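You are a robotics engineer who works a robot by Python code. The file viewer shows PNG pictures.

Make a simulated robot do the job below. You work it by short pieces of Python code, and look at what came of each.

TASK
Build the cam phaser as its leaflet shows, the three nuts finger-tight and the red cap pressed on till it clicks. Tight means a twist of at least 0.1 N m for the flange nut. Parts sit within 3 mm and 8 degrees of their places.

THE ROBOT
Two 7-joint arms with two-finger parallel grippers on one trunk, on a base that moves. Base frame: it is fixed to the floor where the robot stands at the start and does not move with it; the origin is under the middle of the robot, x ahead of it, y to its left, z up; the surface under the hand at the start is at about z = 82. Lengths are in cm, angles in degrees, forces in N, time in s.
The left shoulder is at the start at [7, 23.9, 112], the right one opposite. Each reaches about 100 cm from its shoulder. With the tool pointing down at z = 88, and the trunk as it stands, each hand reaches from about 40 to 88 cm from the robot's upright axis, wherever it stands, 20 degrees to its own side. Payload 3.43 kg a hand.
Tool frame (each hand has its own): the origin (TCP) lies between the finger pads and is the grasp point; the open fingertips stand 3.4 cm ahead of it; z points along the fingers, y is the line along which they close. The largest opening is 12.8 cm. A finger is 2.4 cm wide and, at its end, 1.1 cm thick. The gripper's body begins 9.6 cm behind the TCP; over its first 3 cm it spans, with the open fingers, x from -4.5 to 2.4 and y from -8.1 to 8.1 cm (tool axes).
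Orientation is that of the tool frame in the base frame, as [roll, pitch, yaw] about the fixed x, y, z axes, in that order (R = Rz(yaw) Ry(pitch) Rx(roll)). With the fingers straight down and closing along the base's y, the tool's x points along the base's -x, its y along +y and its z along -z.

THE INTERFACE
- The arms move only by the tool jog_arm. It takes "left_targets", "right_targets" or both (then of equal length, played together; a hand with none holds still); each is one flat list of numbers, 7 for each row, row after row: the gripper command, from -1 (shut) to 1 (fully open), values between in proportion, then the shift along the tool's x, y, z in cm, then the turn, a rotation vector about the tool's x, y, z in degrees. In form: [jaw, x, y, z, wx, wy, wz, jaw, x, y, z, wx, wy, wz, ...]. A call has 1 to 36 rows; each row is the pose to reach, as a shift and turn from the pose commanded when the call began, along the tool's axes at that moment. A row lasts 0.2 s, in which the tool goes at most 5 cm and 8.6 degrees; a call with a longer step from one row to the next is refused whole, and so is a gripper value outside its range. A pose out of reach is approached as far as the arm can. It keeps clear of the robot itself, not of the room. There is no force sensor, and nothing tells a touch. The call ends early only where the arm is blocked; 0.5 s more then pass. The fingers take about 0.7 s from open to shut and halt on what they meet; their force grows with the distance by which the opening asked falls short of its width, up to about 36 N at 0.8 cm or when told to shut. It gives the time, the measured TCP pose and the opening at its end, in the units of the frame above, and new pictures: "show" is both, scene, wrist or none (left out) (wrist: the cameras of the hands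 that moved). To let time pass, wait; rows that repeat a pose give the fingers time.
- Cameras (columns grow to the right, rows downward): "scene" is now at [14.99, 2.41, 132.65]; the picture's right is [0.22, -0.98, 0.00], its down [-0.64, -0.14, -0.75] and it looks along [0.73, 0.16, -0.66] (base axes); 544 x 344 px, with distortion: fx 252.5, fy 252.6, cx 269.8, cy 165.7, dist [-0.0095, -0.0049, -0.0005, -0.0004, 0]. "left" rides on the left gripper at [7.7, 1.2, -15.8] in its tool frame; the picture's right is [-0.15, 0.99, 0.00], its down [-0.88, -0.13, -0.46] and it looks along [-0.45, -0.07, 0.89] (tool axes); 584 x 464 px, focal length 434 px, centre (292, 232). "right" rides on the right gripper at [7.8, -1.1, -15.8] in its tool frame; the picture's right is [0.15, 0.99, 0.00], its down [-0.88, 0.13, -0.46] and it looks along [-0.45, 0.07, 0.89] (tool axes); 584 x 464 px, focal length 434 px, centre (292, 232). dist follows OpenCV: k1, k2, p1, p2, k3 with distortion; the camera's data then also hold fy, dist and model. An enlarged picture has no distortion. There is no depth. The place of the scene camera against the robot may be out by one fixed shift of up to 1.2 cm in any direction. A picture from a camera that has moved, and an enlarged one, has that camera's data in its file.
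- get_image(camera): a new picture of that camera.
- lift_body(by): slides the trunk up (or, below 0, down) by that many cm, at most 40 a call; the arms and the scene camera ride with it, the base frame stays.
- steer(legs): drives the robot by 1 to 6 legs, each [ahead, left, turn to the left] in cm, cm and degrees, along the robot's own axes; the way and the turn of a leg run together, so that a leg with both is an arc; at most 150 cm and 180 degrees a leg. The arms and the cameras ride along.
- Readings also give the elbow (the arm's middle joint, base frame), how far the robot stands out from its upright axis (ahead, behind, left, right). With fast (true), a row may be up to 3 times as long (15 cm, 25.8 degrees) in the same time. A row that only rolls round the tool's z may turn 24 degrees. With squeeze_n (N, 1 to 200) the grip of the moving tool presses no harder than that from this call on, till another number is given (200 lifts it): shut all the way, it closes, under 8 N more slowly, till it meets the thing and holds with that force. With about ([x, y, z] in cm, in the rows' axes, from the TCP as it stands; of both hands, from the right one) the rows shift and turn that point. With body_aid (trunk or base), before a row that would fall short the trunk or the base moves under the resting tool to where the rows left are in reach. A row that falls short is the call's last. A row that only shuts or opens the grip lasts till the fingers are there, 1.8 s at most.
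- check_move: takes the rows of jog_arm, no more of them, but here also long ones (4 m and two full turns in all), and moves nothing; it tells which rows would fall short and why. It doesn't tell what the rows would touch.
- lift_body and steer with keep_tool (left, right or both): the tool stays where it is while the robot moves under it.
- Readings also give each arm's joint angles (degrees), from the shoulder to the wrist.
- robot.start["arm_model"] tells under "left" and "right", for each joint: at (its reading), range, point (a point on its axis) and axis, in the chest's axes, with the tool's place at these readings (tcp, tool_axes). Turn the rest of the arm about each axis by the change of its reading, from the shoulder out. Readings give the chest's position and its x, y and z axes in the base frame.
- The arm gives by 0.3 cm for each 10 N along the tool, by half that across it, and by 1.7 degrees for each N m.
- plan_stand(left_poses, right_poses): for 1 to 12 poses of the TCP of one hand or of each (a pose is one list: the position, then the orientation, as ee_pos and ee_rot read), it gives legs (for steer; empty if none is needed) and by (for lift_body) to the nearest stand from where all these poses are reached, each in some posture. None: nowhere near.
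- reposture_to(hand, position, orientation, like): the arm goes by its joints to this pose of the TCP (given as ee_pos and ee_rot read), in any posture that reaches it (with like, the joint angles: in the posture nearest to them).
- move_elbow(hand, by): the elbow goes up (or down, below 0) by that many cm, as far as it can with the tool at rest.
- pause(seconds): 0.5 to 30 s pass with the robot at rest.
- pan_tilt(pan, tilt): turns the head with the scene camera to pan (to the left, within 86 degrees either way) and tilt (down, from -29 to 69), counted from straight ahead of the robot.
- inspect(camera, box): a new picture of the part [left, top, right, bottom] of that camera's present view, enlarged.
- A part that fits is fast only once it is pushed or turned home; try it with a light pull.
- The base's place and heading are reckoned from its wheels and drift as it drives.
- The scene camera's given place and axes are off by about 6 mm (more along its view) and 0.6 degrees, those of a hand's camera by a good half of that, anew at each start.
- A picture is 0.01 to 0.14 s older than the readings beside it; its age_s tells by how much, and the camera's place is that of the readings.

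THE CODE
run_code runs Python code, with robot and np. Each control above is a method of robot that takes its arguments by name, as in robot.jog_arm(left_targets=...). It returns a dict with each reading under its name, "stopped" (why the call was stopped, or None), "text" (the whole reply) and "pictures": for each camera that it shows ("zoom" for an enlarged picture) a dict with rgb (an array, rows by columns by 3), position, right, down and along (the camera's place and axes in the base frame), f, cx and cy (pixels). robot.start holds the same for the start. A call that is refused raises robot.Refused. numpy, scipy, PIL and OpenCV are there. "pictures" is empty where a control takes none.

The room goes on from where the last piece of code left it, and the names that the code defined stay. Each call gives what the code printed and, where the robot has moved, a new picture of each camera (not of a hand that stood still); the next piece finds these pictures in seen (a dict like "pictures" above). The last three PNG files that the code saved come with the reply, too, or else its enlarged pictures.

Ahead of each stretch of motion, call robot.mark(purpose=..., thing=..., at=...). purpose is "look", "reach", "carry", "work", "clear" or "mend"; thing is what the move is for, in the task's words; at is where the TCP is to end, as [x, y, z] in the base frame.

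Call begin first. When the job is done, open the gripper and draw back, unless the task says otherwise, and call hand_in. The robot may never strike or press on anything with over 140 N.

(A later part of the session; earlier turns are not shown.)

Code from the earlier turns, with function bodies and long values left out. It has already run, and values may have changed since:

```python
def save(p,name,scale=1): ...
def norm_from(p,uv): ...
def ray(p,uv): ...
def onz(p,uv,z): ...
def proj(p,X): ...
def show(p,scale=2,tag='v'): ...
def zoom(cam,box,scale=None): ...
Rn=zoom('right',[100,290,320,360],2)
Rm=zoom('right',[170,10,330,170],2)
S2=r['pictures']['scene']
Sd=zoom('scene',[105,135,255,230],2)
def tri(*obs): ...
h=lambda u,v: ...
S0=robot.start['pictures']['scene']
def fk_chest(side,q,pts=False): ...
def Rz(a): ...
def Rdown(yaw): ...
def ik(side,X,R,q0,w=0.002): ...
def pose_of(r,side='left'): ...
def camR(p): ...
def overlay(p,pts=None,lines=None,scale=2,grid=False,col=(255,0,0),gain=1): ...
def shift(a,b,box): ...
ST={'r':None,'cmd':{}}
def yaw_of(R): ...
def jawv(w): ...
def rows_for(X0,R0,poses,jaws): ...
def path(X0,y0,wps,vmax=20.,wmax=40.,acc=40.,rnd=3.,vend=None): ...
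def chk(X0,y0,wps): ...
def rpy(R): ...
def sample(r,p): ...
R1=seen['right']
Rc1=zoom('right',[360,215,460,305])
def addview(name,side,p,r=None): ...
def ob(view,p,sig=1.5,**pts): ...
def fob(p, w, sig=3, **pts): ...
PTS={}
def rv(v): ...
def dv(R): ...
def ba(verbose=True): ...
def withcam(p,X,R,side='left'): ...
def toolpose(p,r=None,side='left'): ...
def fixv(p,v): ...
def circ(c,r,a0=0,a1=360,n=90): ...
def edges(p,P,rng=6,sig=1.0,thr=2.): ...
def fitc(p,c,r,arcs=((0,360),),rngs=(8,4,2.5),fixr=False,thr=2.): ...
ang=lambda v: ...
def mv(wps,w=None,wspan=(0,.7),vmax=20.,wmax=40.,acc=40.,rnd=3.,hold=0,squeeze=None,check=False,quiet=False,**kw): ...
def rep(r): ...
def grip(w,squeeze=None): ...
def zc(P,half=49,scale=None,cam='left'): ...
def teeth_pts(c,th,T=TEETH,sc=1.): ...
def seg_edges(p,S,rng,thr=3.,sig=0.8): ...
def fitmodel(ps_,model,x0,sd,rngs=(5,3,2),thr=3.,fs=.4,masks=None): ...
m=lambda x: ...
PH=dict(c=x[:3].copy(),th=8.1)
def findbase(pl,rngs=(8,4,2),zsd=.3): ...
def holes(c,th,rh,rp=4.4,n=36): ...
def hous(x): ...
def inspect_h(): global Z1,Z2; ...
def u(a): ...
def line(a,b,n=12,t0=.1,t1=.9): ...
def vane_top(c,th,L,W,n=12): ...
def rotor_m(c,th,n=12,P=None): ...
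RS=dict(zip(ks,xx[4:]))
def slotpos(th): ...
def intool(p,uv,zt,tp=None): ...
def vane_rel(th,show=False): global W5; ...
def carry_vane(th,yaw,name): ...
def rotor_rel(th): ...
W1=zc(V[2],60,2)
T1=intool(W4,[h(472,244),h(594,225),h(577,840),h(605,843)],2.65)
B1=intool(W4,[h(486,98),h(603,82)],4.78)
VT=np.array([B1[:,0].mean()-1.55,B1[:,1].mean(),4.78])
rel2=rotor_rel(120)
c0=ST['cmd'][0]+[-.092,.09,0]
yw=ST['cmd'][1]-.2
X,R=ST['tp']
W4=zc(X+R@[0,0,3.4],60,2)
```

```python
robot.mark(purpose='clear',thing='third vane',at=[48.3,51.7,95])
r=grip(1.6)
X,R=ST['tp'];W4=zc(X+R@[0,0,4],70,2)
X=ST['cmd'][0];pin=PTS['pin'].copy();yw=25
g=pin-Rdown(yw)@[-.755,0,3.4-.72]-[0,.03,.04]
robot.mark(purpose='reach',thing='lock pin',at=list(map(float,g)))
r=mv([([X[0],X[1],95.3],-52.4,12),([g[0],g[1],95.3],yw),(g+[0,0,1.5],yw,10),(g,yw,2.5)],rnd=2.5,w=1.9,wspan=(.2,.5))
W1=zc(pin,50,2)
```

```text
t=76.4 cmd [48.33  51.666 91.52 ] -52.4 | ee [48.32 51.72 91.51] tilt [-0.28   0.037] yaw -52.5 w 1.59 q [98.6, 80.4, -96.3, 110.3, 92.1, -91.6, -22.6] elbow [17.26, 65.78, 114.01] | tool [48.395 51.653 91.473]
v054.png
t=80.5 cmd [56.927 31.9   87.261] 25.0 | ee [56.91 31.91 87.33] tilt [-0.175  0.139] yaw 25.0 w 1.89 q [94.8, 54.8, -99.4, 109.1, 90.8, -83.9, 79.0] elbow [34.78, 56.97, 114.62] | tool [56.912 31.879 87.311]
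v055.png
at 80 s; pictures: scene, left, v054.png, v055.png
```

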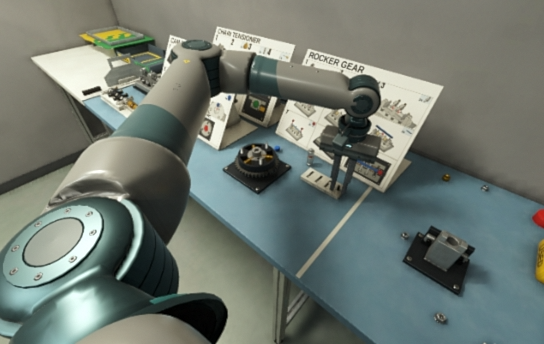

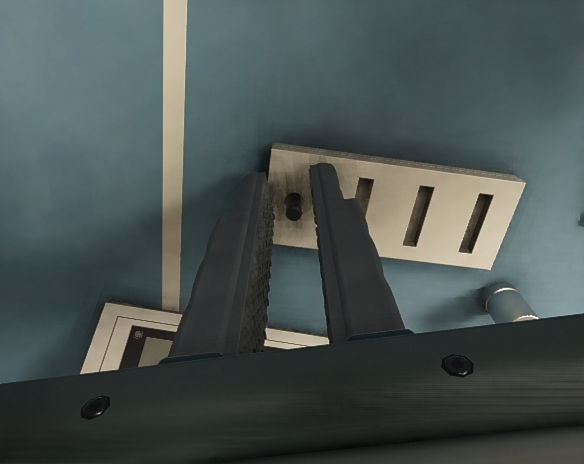

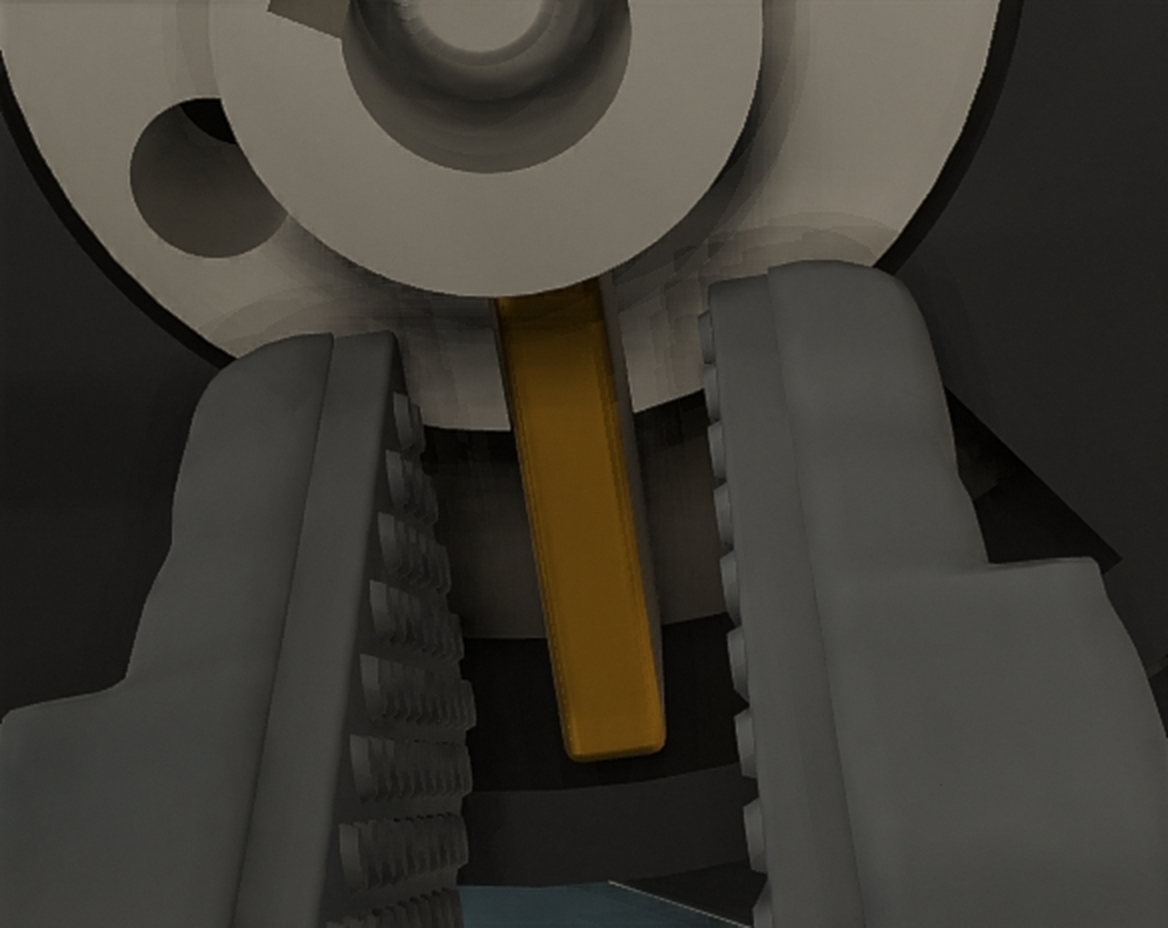

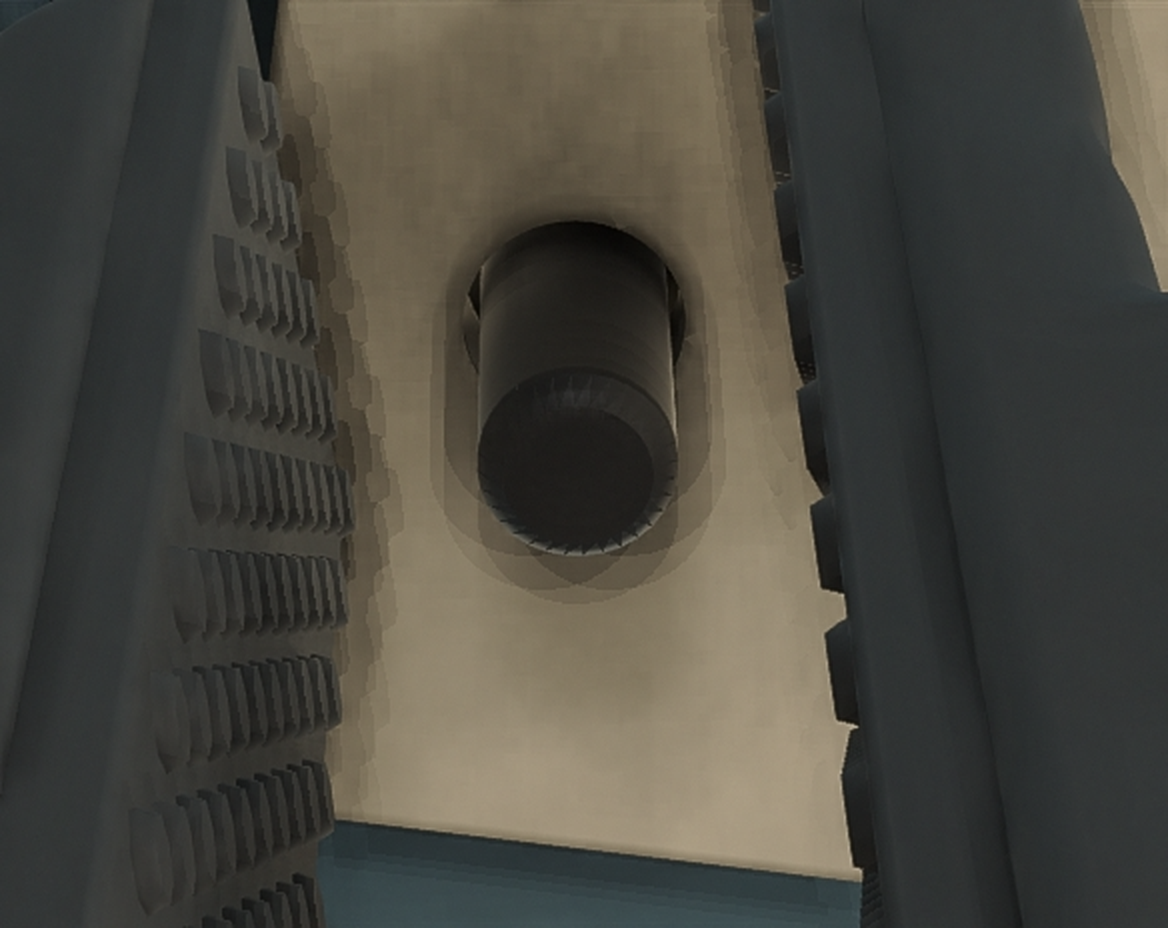

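```python
print(intool(W1,h(578,474),2.69))
r=grip(0,squeeze=20)
W2=zc(pin,50,2)
PT=np.array([-.76,0,4.75]);RREL=np.array([.05,.025,2.2]);RTH=179.65
yw=67.7;X=ST['cmd'][0]
hp=PH['c']+RREL+RS['rp']*u(247.72);sp=hp-np.array([.03,.06,0])-Rdown(yw)@PT
robot.mark(purpose='carry',thing='lock pin',at=[float(sp[0]),float(sp[1]),91.5])
r=mv([([X[0],X[1],89],25,5),([X[0],X[1],96],25,14),([sp[0],sp[1],96],yw),([sp[0],sp[1],94.0],yw,7),([sp[0],sp[1],93.3],yw,1.5)],rnd=2.2)
X,R=ST['tp'];W4=zc(X+R@[-.76,0,3.6],50,2);W5=zc(PH['c']+[0,0,1]+1.5*R[:,0],175,2)
```

```text
[-0.83   0.001  2.69 ]
t=81.6 cmd [56.927 31.9   87.261] 25.0 | ee [56.89 31.93 87.34] tilt [-0.266  0.097] yaw 25.0 w 0.67 q [94.9, 54.7, -99.4, 109.0, 90.9, -84.0, 79.0] elbow [34.78, 56.97, 114.62] | tool [56.97  31.962 87.296]
v056.png
t=84.8 cmd [45.363 51.594 93.3  ] 67.7 | ee [45.33 51.68 93.3 ] tilt [-0.223 -0.017] yaw 67.7 w 0.67 q [101.6, 83.8, -96.3, 115.0, 93.4, -94.3, 99.0] elbow [14.69, 66.24, 114.6] | tool [45.343 51.711 93.283]
v057.png
v058.png
at 85 s; pictures: scene, left, v056.png, v057.png, v058.png
```

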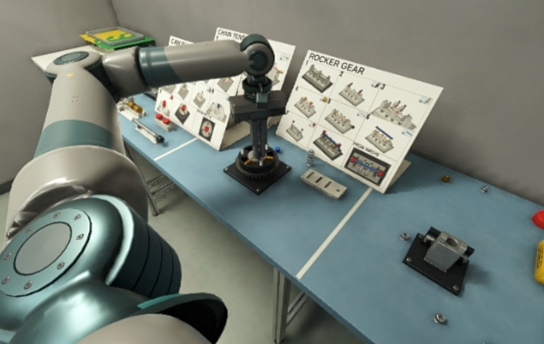

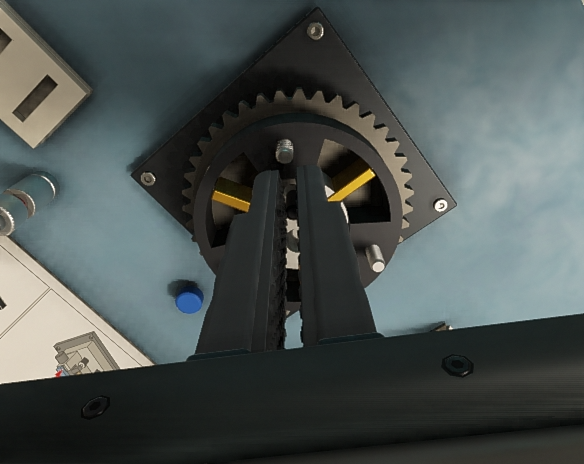

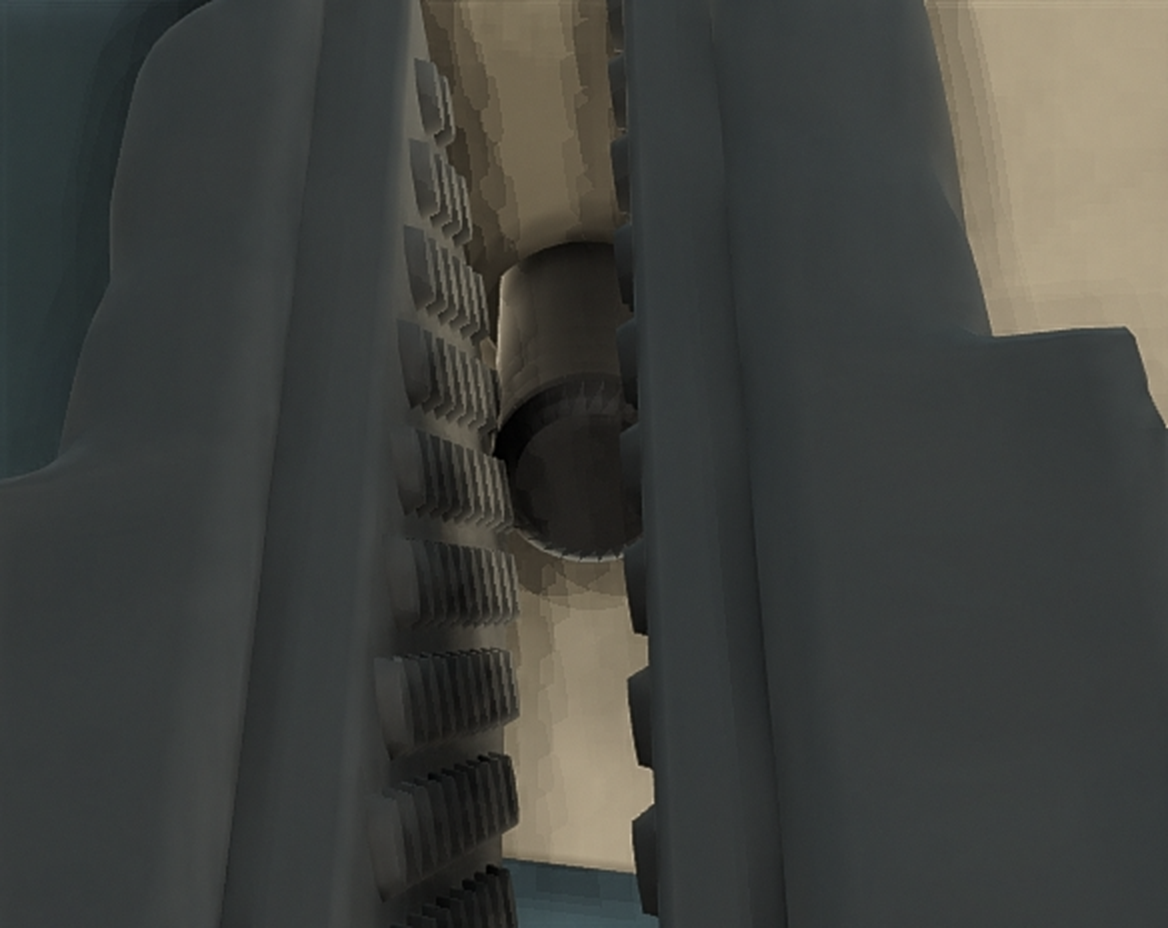

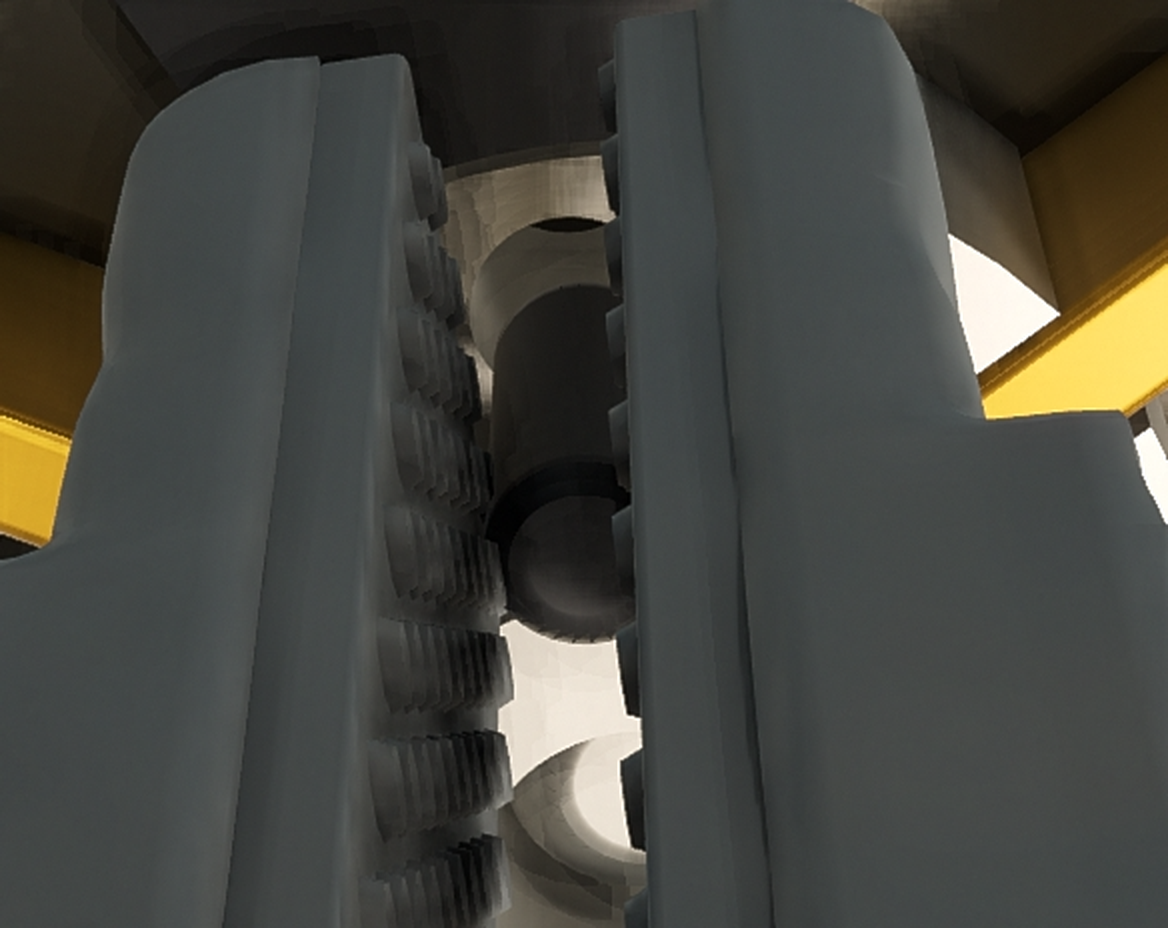

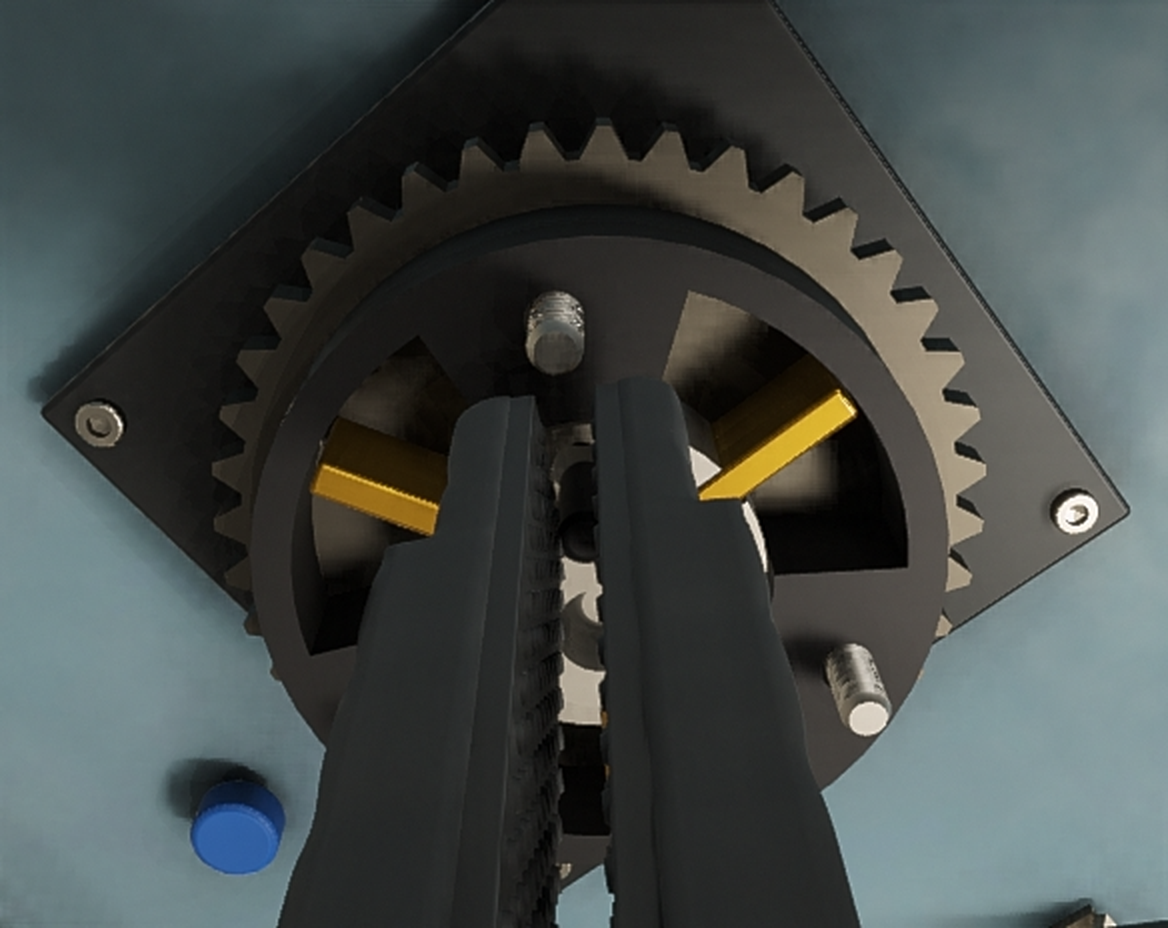

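```python
X,R=ST['tp'];b,q=findbase([W5]);print(b,q)
t=fitc(W4,X+R@[-.83,0,2.79],.4,arcs=((235,320),(35,95)),fixr=True,rngs=(6,3),thr=1);print('top',R.T@(t[0]-X),t[1:])
for zt in(4.5,4.6,4.7):
    l=fitc(W4,X+R@[-.83,0,zt],.4,arcs=((232,335),),fixr=True,rngs=(10,5,3),thr=1);print('low',R.T@(l[0]-X),l[1:])
hp=b[:3]+RREL+RS['rp']*u(b[3]+RTH+60)
ho=fitc(W4,hp,.445,arcs=((228,335),),fixr=True,rngs=(8,4,3),thr=1);print('hole',ho,ho[0]-hp)
overlay(W4,None,[circ(t[0],.4),circ(l[0],.4),(circ(ho[0],.445),(0,255,0))],gain=1.5)
Z=zoom('scene',[225,135,315,195],2)
print('true-cmd',X-b[:3]+PH['c']-ST['cmd'][0])
```

```text
[46.371 54.248 85.758  8.12 ] (193, 205, 0.02)
top [-0.787 -0.016  2.79 ] (np.float64(0.39999249547049953), 0.0040861948181901975, 39)
low [-0.778 -0.048  4.5  ] (np.float64(0.4000013125113499), 0.007886239168875597, 16)
low [-0.768  0.012  4.6  ] (np.float64(0.4000019415785573), 0.0018442687078829012, 34)
low [-0.807  0.005  4.7  ] (np.float64(0.4000020064541424), 0.0020038832150169883, 34)
hole (array([45.662, 52.413, 87.958]), np.float64(0.4450017523880842), 0.001342239362599973, 33) [-0.011 -0.031  0.   ]
v060.png
true-cmd [-0.011  0.029  0.005]
at 85 s; pictures: v059.png, v060.png
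```

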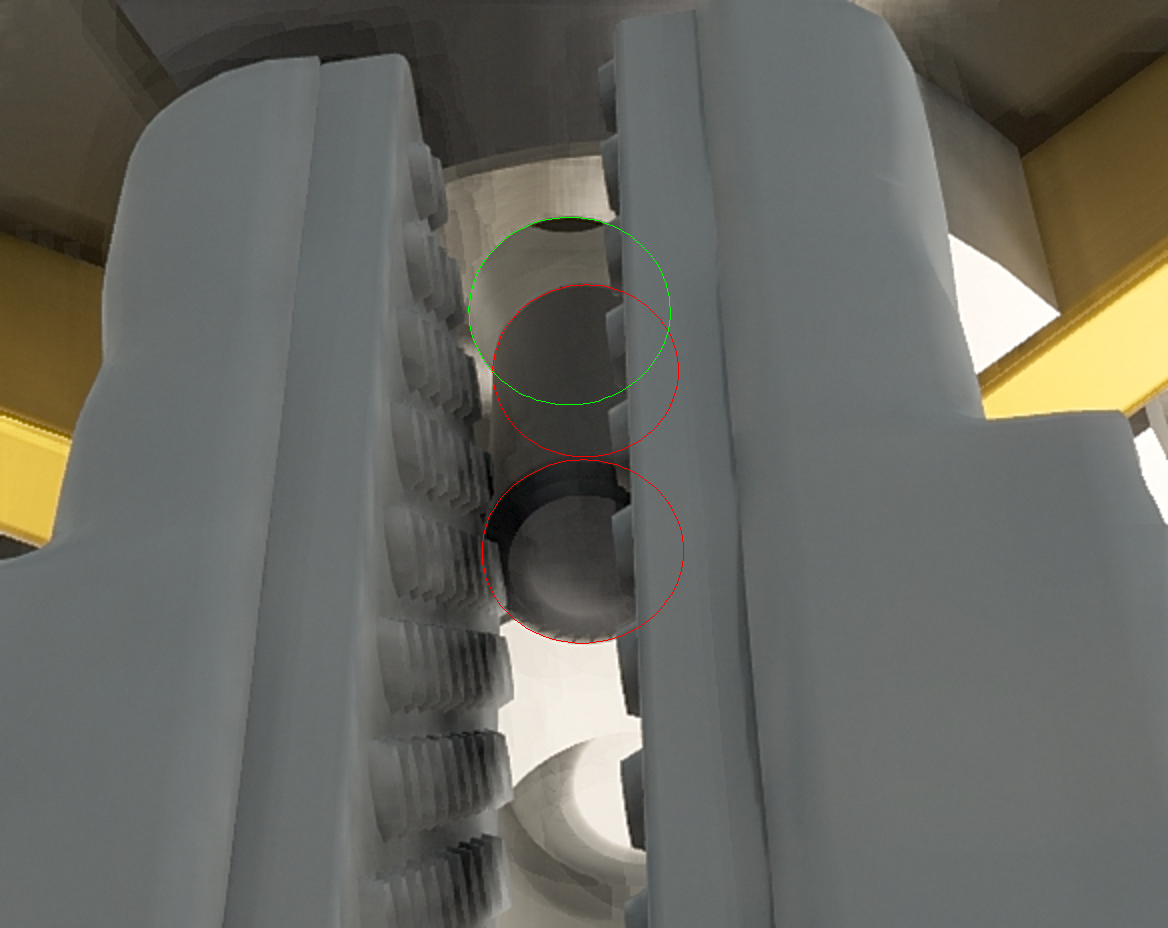

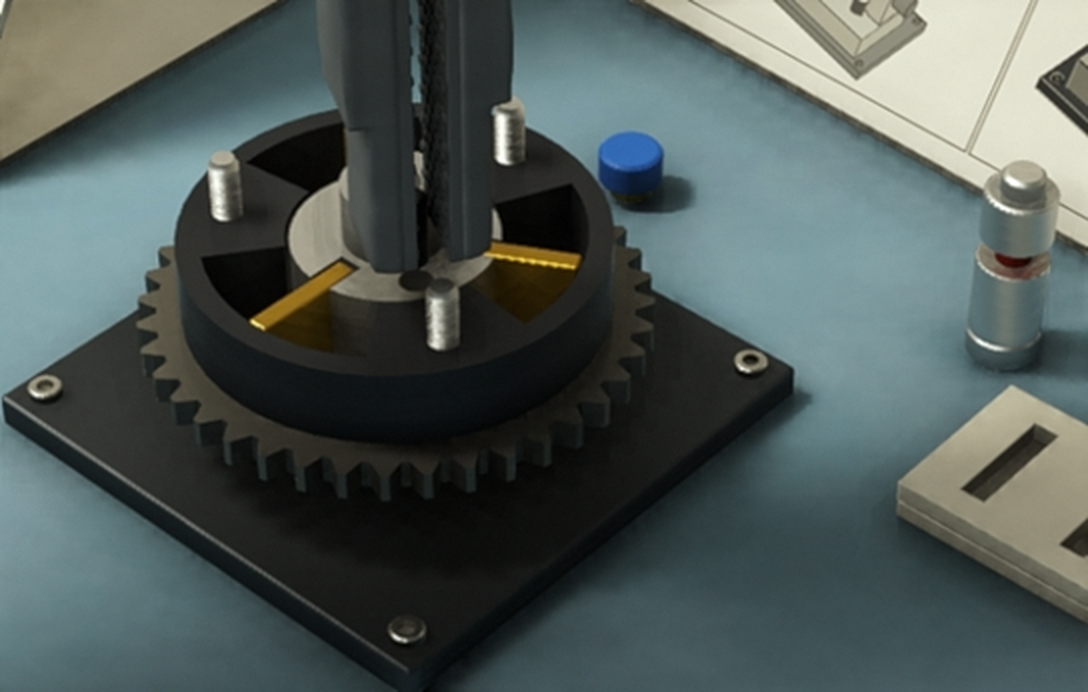

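```python
rel=X+R@[-.79,.003,4.75]-(ho[0]*.7+hp*.3);print(rel)
c0=ST['cmd'][0]-[rel[0],rel[1],0]-[.01,.01,0];yw=ST['cmd'][1]
r=mv([([c0[0],c0[1],93.1],yw,1.),([c0[0],c0[1],92.5],yw,1.3),([c0[0],c0[1],91.55],yw,2.5)],vmax=2.5,rnd=.05)
X,R=ST['tp'];W4=zc(X+R@[-.76,0,3.6],50,2);W5=zc(PH['c']+[0,0,1]+1.5*R[:,0],175);b,q=findbase([W5]);print('true-cmd',X-b[:3]+PH['c']-ST['cmd'][0])
```

```text
[-0.049  0.031  0.575]
t=86.3 cmd [45.402 51.554 91.55 ] 67.7 | ee [45.48 51.62 91.6 ] tilt [-0.185  0.076] yaw 67.8 w 0.67 q [99.7, 83.8, -97.1, 115.1, 92.0, -92.0, 99.0] elbow [14.83, 66.31, 113.99] | tool [45.454 51.634 91.592]
v061.png
true-cmd [0.033 0.049 0.005]
at 86 s; pictures: scene, left, v061.png
```

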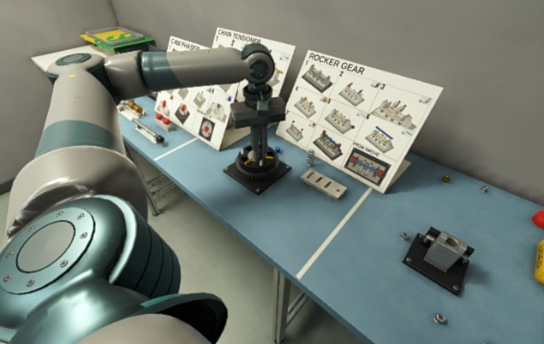

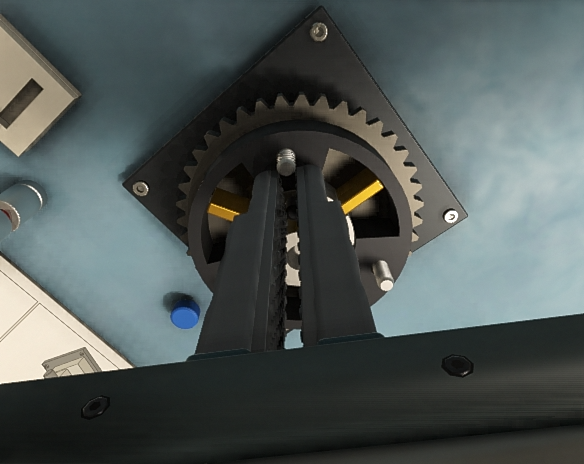

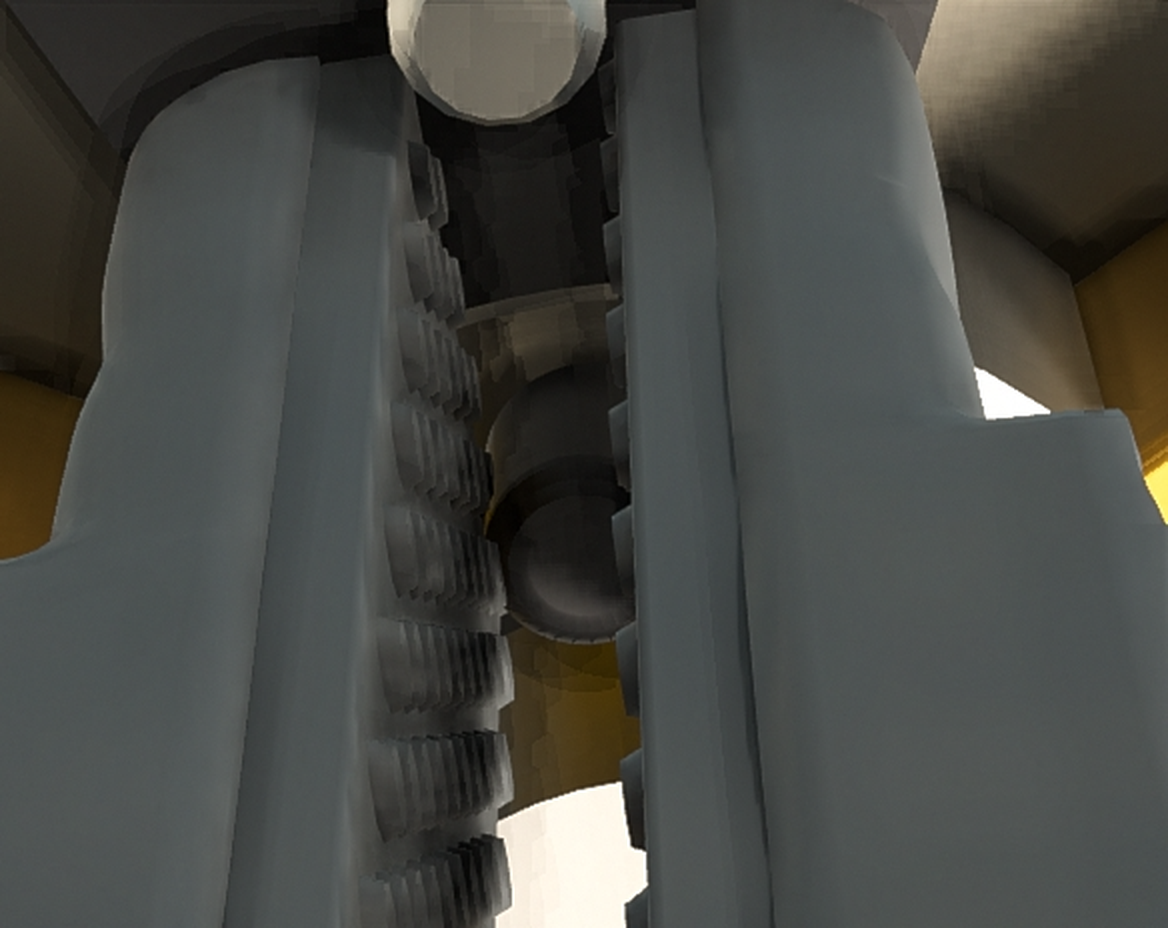

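```python
robot.mark(purpose='clear',thing='lock pin',at=[45.4,51.6,99])
r=grip(1.7,squeeze=200)
X,R=ST['tp'];W4=zc(X+R@[-.76,0,3.6],50,2)
rc=fixv(Rc1,'R0');rc=withcam(Rc1,*toolpose(Rc1,side='right'),side='right')
print(show(Rc1,2))
r1=withcam(R1,*toolpose(R1,side='right'),side='right')
print('cover',onz(r1,(416,266),84),'filter top',[onz(r1,(297,322),z) for z in(92,95,98)],'filter base',onz(r1,[(249,259),(309,229),(340,279)],83.2),'green',onz(r1,(349,322),83))
```

```text
t=86.8 cmd [45.402 51.554 91.55 ] 67.7 | ee [45.43 51.64 91.59] tilt [-0.223 -0.017] yaw 67.7 w 1.67 q [99.7, 83.9, -97.1, 115.1, 92.0, -92.0, 99.0] elbow [14.59, 66.13, 114.33] | tool [45.408 51.651 91.584]
v062.png
v063.png
cover [ 69.352 -32.855  84.   ] filter top [array([ 66.07 , -48.947,  92.   ]), array([ 63.797, -48.116,  95.   ]), array([ 61.523, -47.285,  98.   ])] filter base [[ 60.327 -53.475  83.2  ]
 [ 59.121 -44.351  83.2  ]
 [ 68.004 -43.112  83.2  ]] green [ 75.78  -44.345  83.   ]
at 87 s; pictures: scene, left, v062.png, v063.png
```

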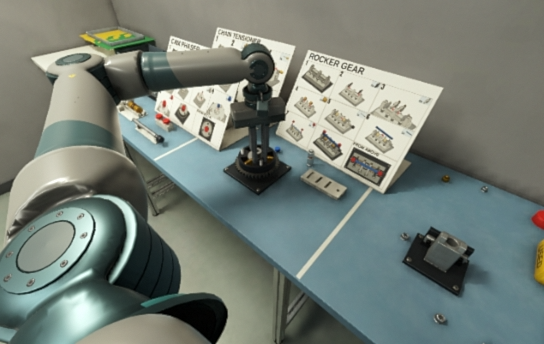

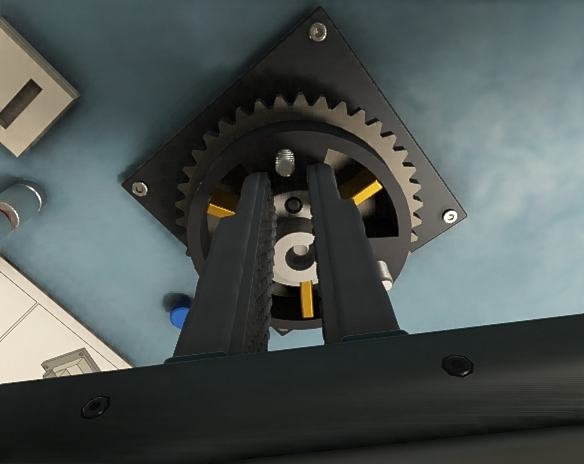

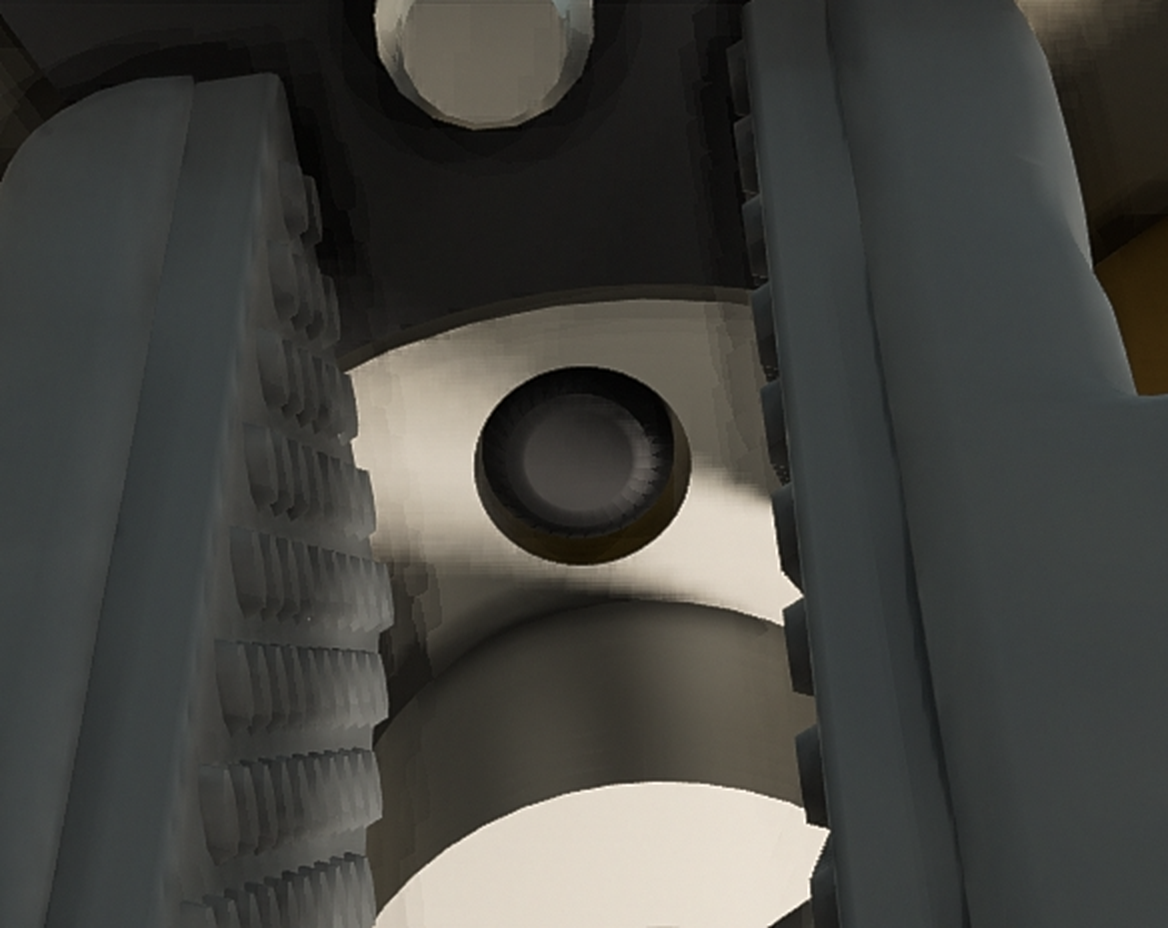

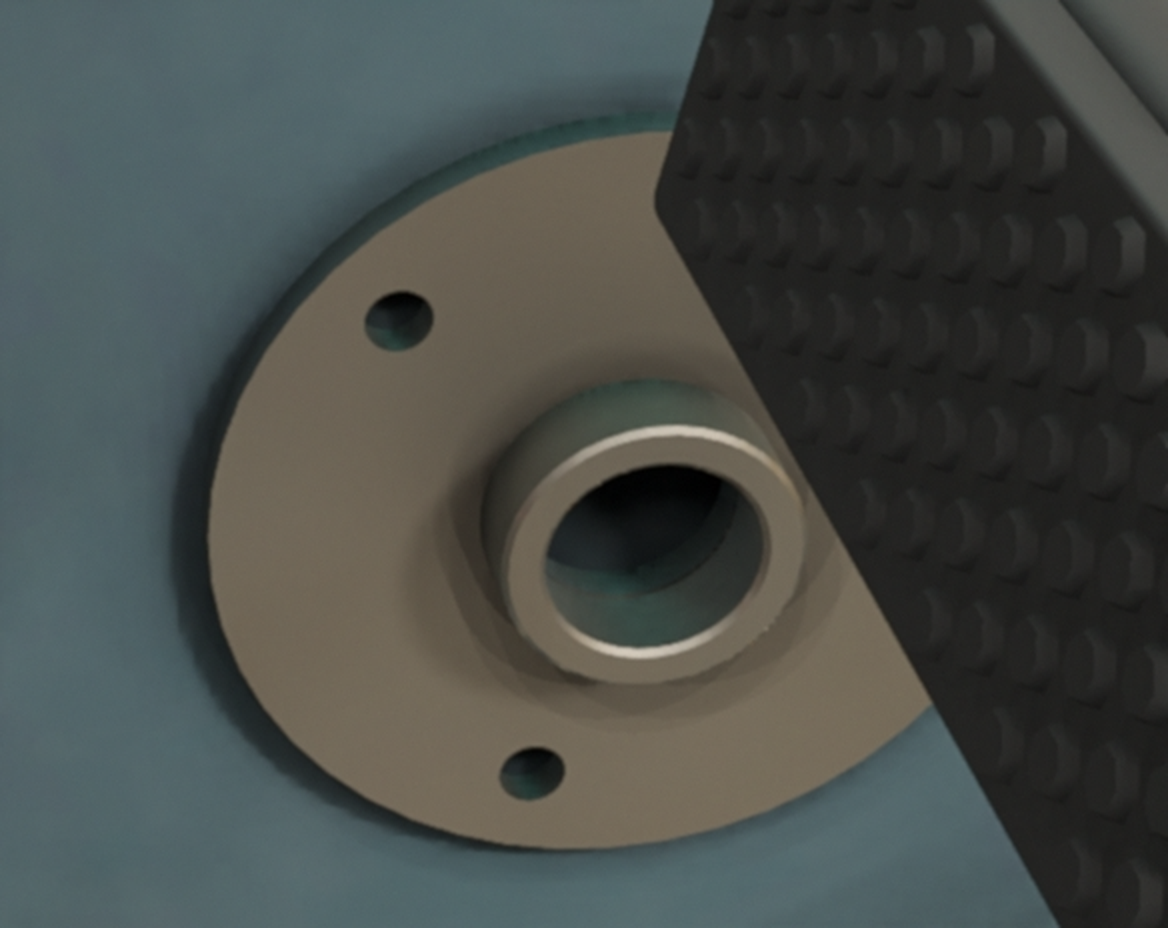

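```python
hs=onz(rc,[h(399,321),h(532,773)],82.5);print(hs,np.linalg.norm(hs[0]-hs[1]))
cv=fitc(rc,onz(rc,h(610,490),82.5),5.6,arcs=((170,360),),rngs=(25,10,4));print(cv,[ang(a-cv[0]) for a in hs])
for z in(83.8,84,84.2):print(fitc(rc,onz(rc,h(654,555),z),1.38))
rm=fixv(Rm,'R0');rn=fixv(Rn,'R0')
N=[onz(rm,h(315,117),82.15),onz(rm,h(898,801),82.15),onz(rn,h(684,545),82.15)];print(N,'cap',onz(rn,h(186,492),84.3))
n3=onz(Sd,h(376,177),82.1);A_,B_=onz(Sd,[h(0,236),h(850,2)],82);e=(B_-A_)/np.linalg.norm(B_-A_);nw=np.array([-e[1],e[0],0]);print('nut3 by scene',n3,'to edge',(A_-n3)@nw,'cap to edge',(A_-onz(Sd,h(681,91),84.3))@nw,nw)
print('switch',tri((S0,(397,22)),(S2,(201,35))),tri((S0,(417,22)),(S2,(215,33))))
T={'phaser':[46.4,54.2,94],'studL':[43.7,57.6,92],'studF':[50.7,54.8,92],'cover':[69.3,-32.9,86],'coverup':[69.3,-32.9,98],'nut1':[46.7,-.7,85.8],'nut1up':[46.7,-.7,98],'nut2':[58.4,12.5,86],'nut3':[91.2,5.8,86],'cap':[89.4,-8.4,86],'capup':[89.4,-8.4,96],'plug':[57,57,86]}
for st in ([5.5,0,-22,0],[6.5,1,-22,0]):
    print(st)
    for k,X in T.items():
        Xc=Rz(-st[2])@(np.array(X)-[st[0],st[1],111.9+st[3]])-[.3,0,0]
        q,e=ik('left',Xc,Rz(-st[2])@Rdown(8),np.array([95,60,-95,100,92,-88,50.]))
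        print('  ',k,q.round(0),round(e,2))
```

```text
[[ 66.107 -34.943  82.5  ]
 [ 73.734 -35.184  82.5  ]] 7.6306299572333876
(array([ 69.996, -32.865,  82.5  ]), np.float64(5.610562500757962), 0.0028946798421811692, 63) [np.float64(-151.88377683070175), np.float64(-31.81286204513489)]
(array([ 70.01 , -32.855,  83.8  ]), np.float64(1.4252481448643313), 0.003993565202325522, 112)
(array([ 69.868, -32.874,  84.   ]), np.float64(1.419115673737727), 0.0035823133790713335, 112)
(array([ 69.725, -32.892,  84.2  ]), np.float64(1.4128797527870618), 0.004103898693556429, 111)
[array([46.676, -0.328, 82.15 ]), array([58.371, 12.855, 82.15 ]), array([90.691,  5.871, 82.15 ])] cap [88.837 -8.031 84.3  ]
nut3 by scene [92.65   6.224 82.1  ] to edge 3.925200743267913 cap to edge 7.372490798622207 [0.99 0.14 0.  ]
switch (array([109.355, -17.14 , 115.33 ]), [0.31, 0.31]) (array([ 95.876, -19.266, 118.093]), [0.29, 0.29])
[5.5, 0, -22, 0]
   phaser [ 85. 126. -79. 122.  96. -95.  26.] 0.0
   studL [ 87. 131. -84. 120.  94. -93.  19.] 0.0
   studF [ 87. 120. -83. 116.  93. -93.  26.] 0.0
   cover [ 90.  -2. -95.  54.  93. -86.  85.] 0.0
   coverup [101.  -3. -95.  51. 102. -92.  83.] 0.0
   nut1 [ 90.  39. -96. 141.  86. -86. 132.] 0.01
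   nut1up [111.  40. -96. 139. 107. -83. 127.] 0.0
   nut2 [ 92.  65. -97. 131.  87. -85.  97.] 0.0
   nut3 [ 90.  34. -96.  52.  94. -86.  48.] 0.0
   cap [ 90.  18. -95.  41.  94. -86.  53.] 0.0
   capup [ 98.  17. -96.  39.  98. -93.  52.] 0.0
   plug [ 90. 113. -94. 105.  89. -86.  22.] 0.0
[6.5, 1, -22, 0]
   phaser [ 85. 127. -79. 124.  97. -95.  28.] 0.0
   studL [ 87. 132. -83. 122.  94. -93.  21.] 0.0
   studF [ 87. 121. -83. 119.  94. -93.  28.] 0.0
   cover [ 90.  -3. -95.  53.  93. -86.  86.] 0.0
   coverup [101.  -4. -95.  51. 102. -92.  84.] 0.0
   nut1 [ 90.  37. -96. 141.  86. -86. 134.] 0.01
   nut1up [112.  37. -95. 139. 107. -82. 130.] 0.0
   nut2 [ 92.  63. -97. 133.  87. -85. 100.] 0.0
   nut3 [ 90.  34. -96.  55.  94. -86.  51.] 0.0
   cap [ 90.  18. -95.  44.  94. -86.  56.] 0.0
   capup [ 98.  17. -97.  42.  98. -93.  54.] 0.0
   plug [ 90. 114. -94. 108.  89. -86.  24.] 0.0
at 87 s; pictures: none, as the robot has not moved
```

```python
X=ST['cmd'][0]
r=mv([([X[0],X[1],96],67.7,12),([45,47,101],55)],rnd=3,w=3.0,wspan=(.5,1))
W5=zc(PH['c']+[0,0,2],130,2)
p0=np.array(r['robot x, y, heading'])
robot.mark(purpose='reach',thing='cover',at=[70,-32.9,86])
r=robot.steer(legs=[[5.8,1.6,-22]]);print(r['text']);p1=np.array(r['robot x, y, heading'])
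Xc,yc=ST['cmd'];dth=p1[2]-p0[2]
ST['cmd']=[Rz(dth)@(Xc-[p0[0],p0[1],0])+[p1[0],p1[1],0],yc+dth];ST['r']=r;print(ST['cmd'])
```

```text
t=88.5 cmd [ 45.  47. 101.] 55.0 | ee [ 45.    47.01 101.01] tilt [0.114 0.164] yaw 55.2 w 2.96 q [109.1, 79.4, -92.3, 118.2, 100.8, -102.7, 95.1] elbow [17.43, 65.31, 116.72] | tool [ 44.9    47.034 101.001]
v064.png
clock: 90.2
left_ee_pos: [65.41, 26.89, 101.07]
left_ee_rot: [180.0, 0.1, -147.0]
left_gripper_width: 2.96
left_joint angles: [109.1, 79.5, -92.3, 118.2, 100.9, -102.8, 95.1]
left_elbow: [46.95, 54.26, 116.6]
right_ee_pos: [29.35, -52.43, 118.21]
right_ee_rot: [180.0, -0.1, 127.8]
right_gripper_width: 12.79
right_joint angles: [139.5, 67.5, -102.4, 114.3, -58.1, 112.1, -99.0]
right_elbow: [1.02, -64.9, 127.3]
trunk travel left (down, up): [-61.2, 32.8]
robot x, y, heading: [6.13, 0.44, -22.3]
stands out: [51.6, 29.9, 72.9, 70.0]
chest position: [6.22, 0.42, 113.07]
chest axes: [[0.9254, -0.3789, -0.0021], [0.3789, 0.9254, -0.0005], [0.0021, -0.0003, 1.0]]
head pan, tilt: [50.1, 39.9]
[array([ 65.762,  26.709, 101.   ]), np.float64(32.5)]
at 90 s; pictures: scene, right, left, v064.png
```

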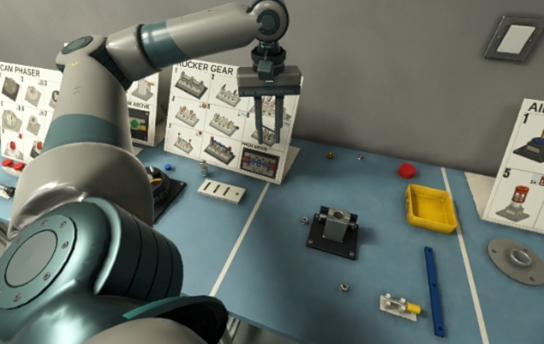

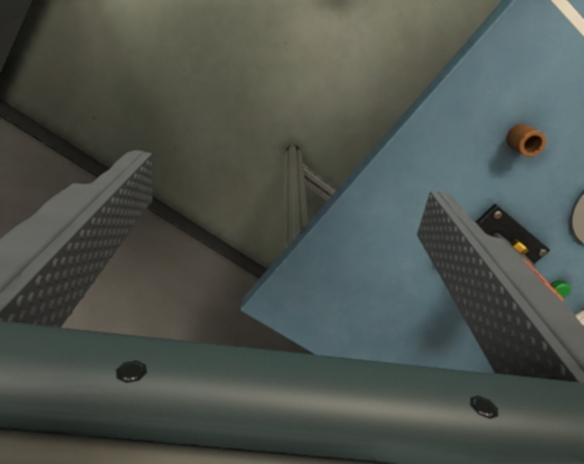

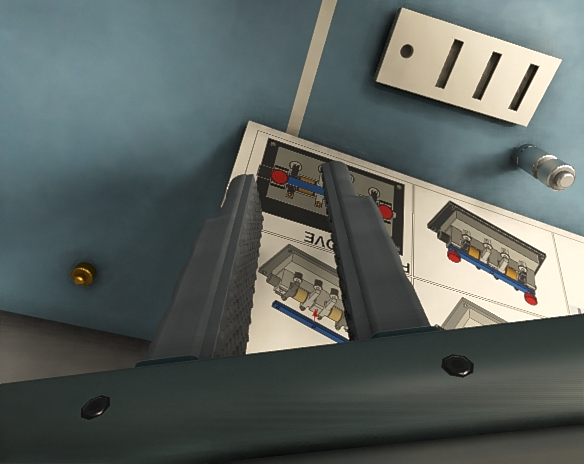

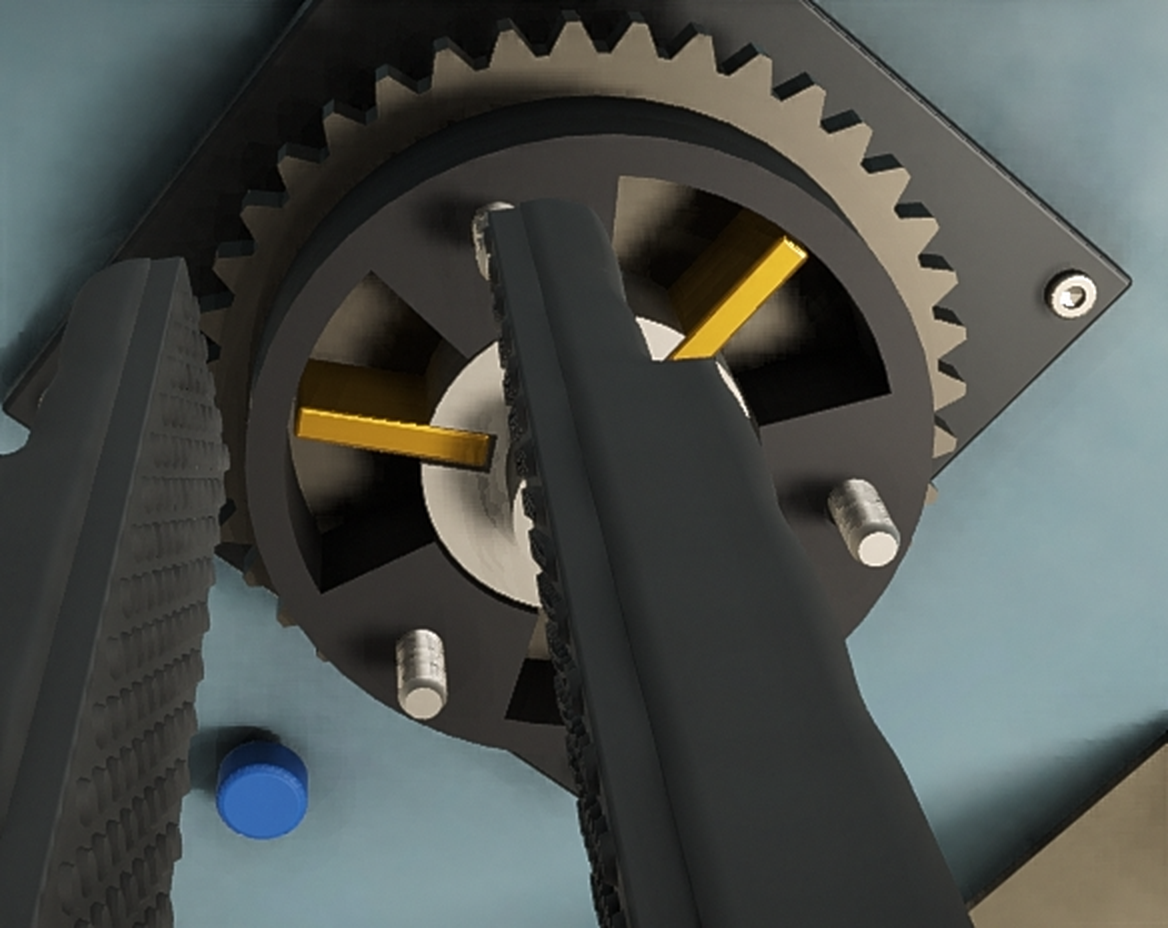

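```python
ST['p']=seen['left'];ST['tp']=toolpose(seen['left'],r);print(ST['tp'][0],yaw_of(ST['tp'][1]))
ST['cmd']=[np.array([65.45,26.85,101.03]),32.88]
Hh=zc([56.9,37,83.15],105,2)
Wb=withcam(zoom('left',[0,240,180,383],2),*ST['tp'])
S5=seen['scene'];Sw=zoom('scene',[454,5,544,75],2)
```

```text
[ 65.365  26.923 101.099] 32.965641729370724
v065.png
v066.png
v067.png
at 90 s; pictures: v065.png, v066.png, v067.png
```

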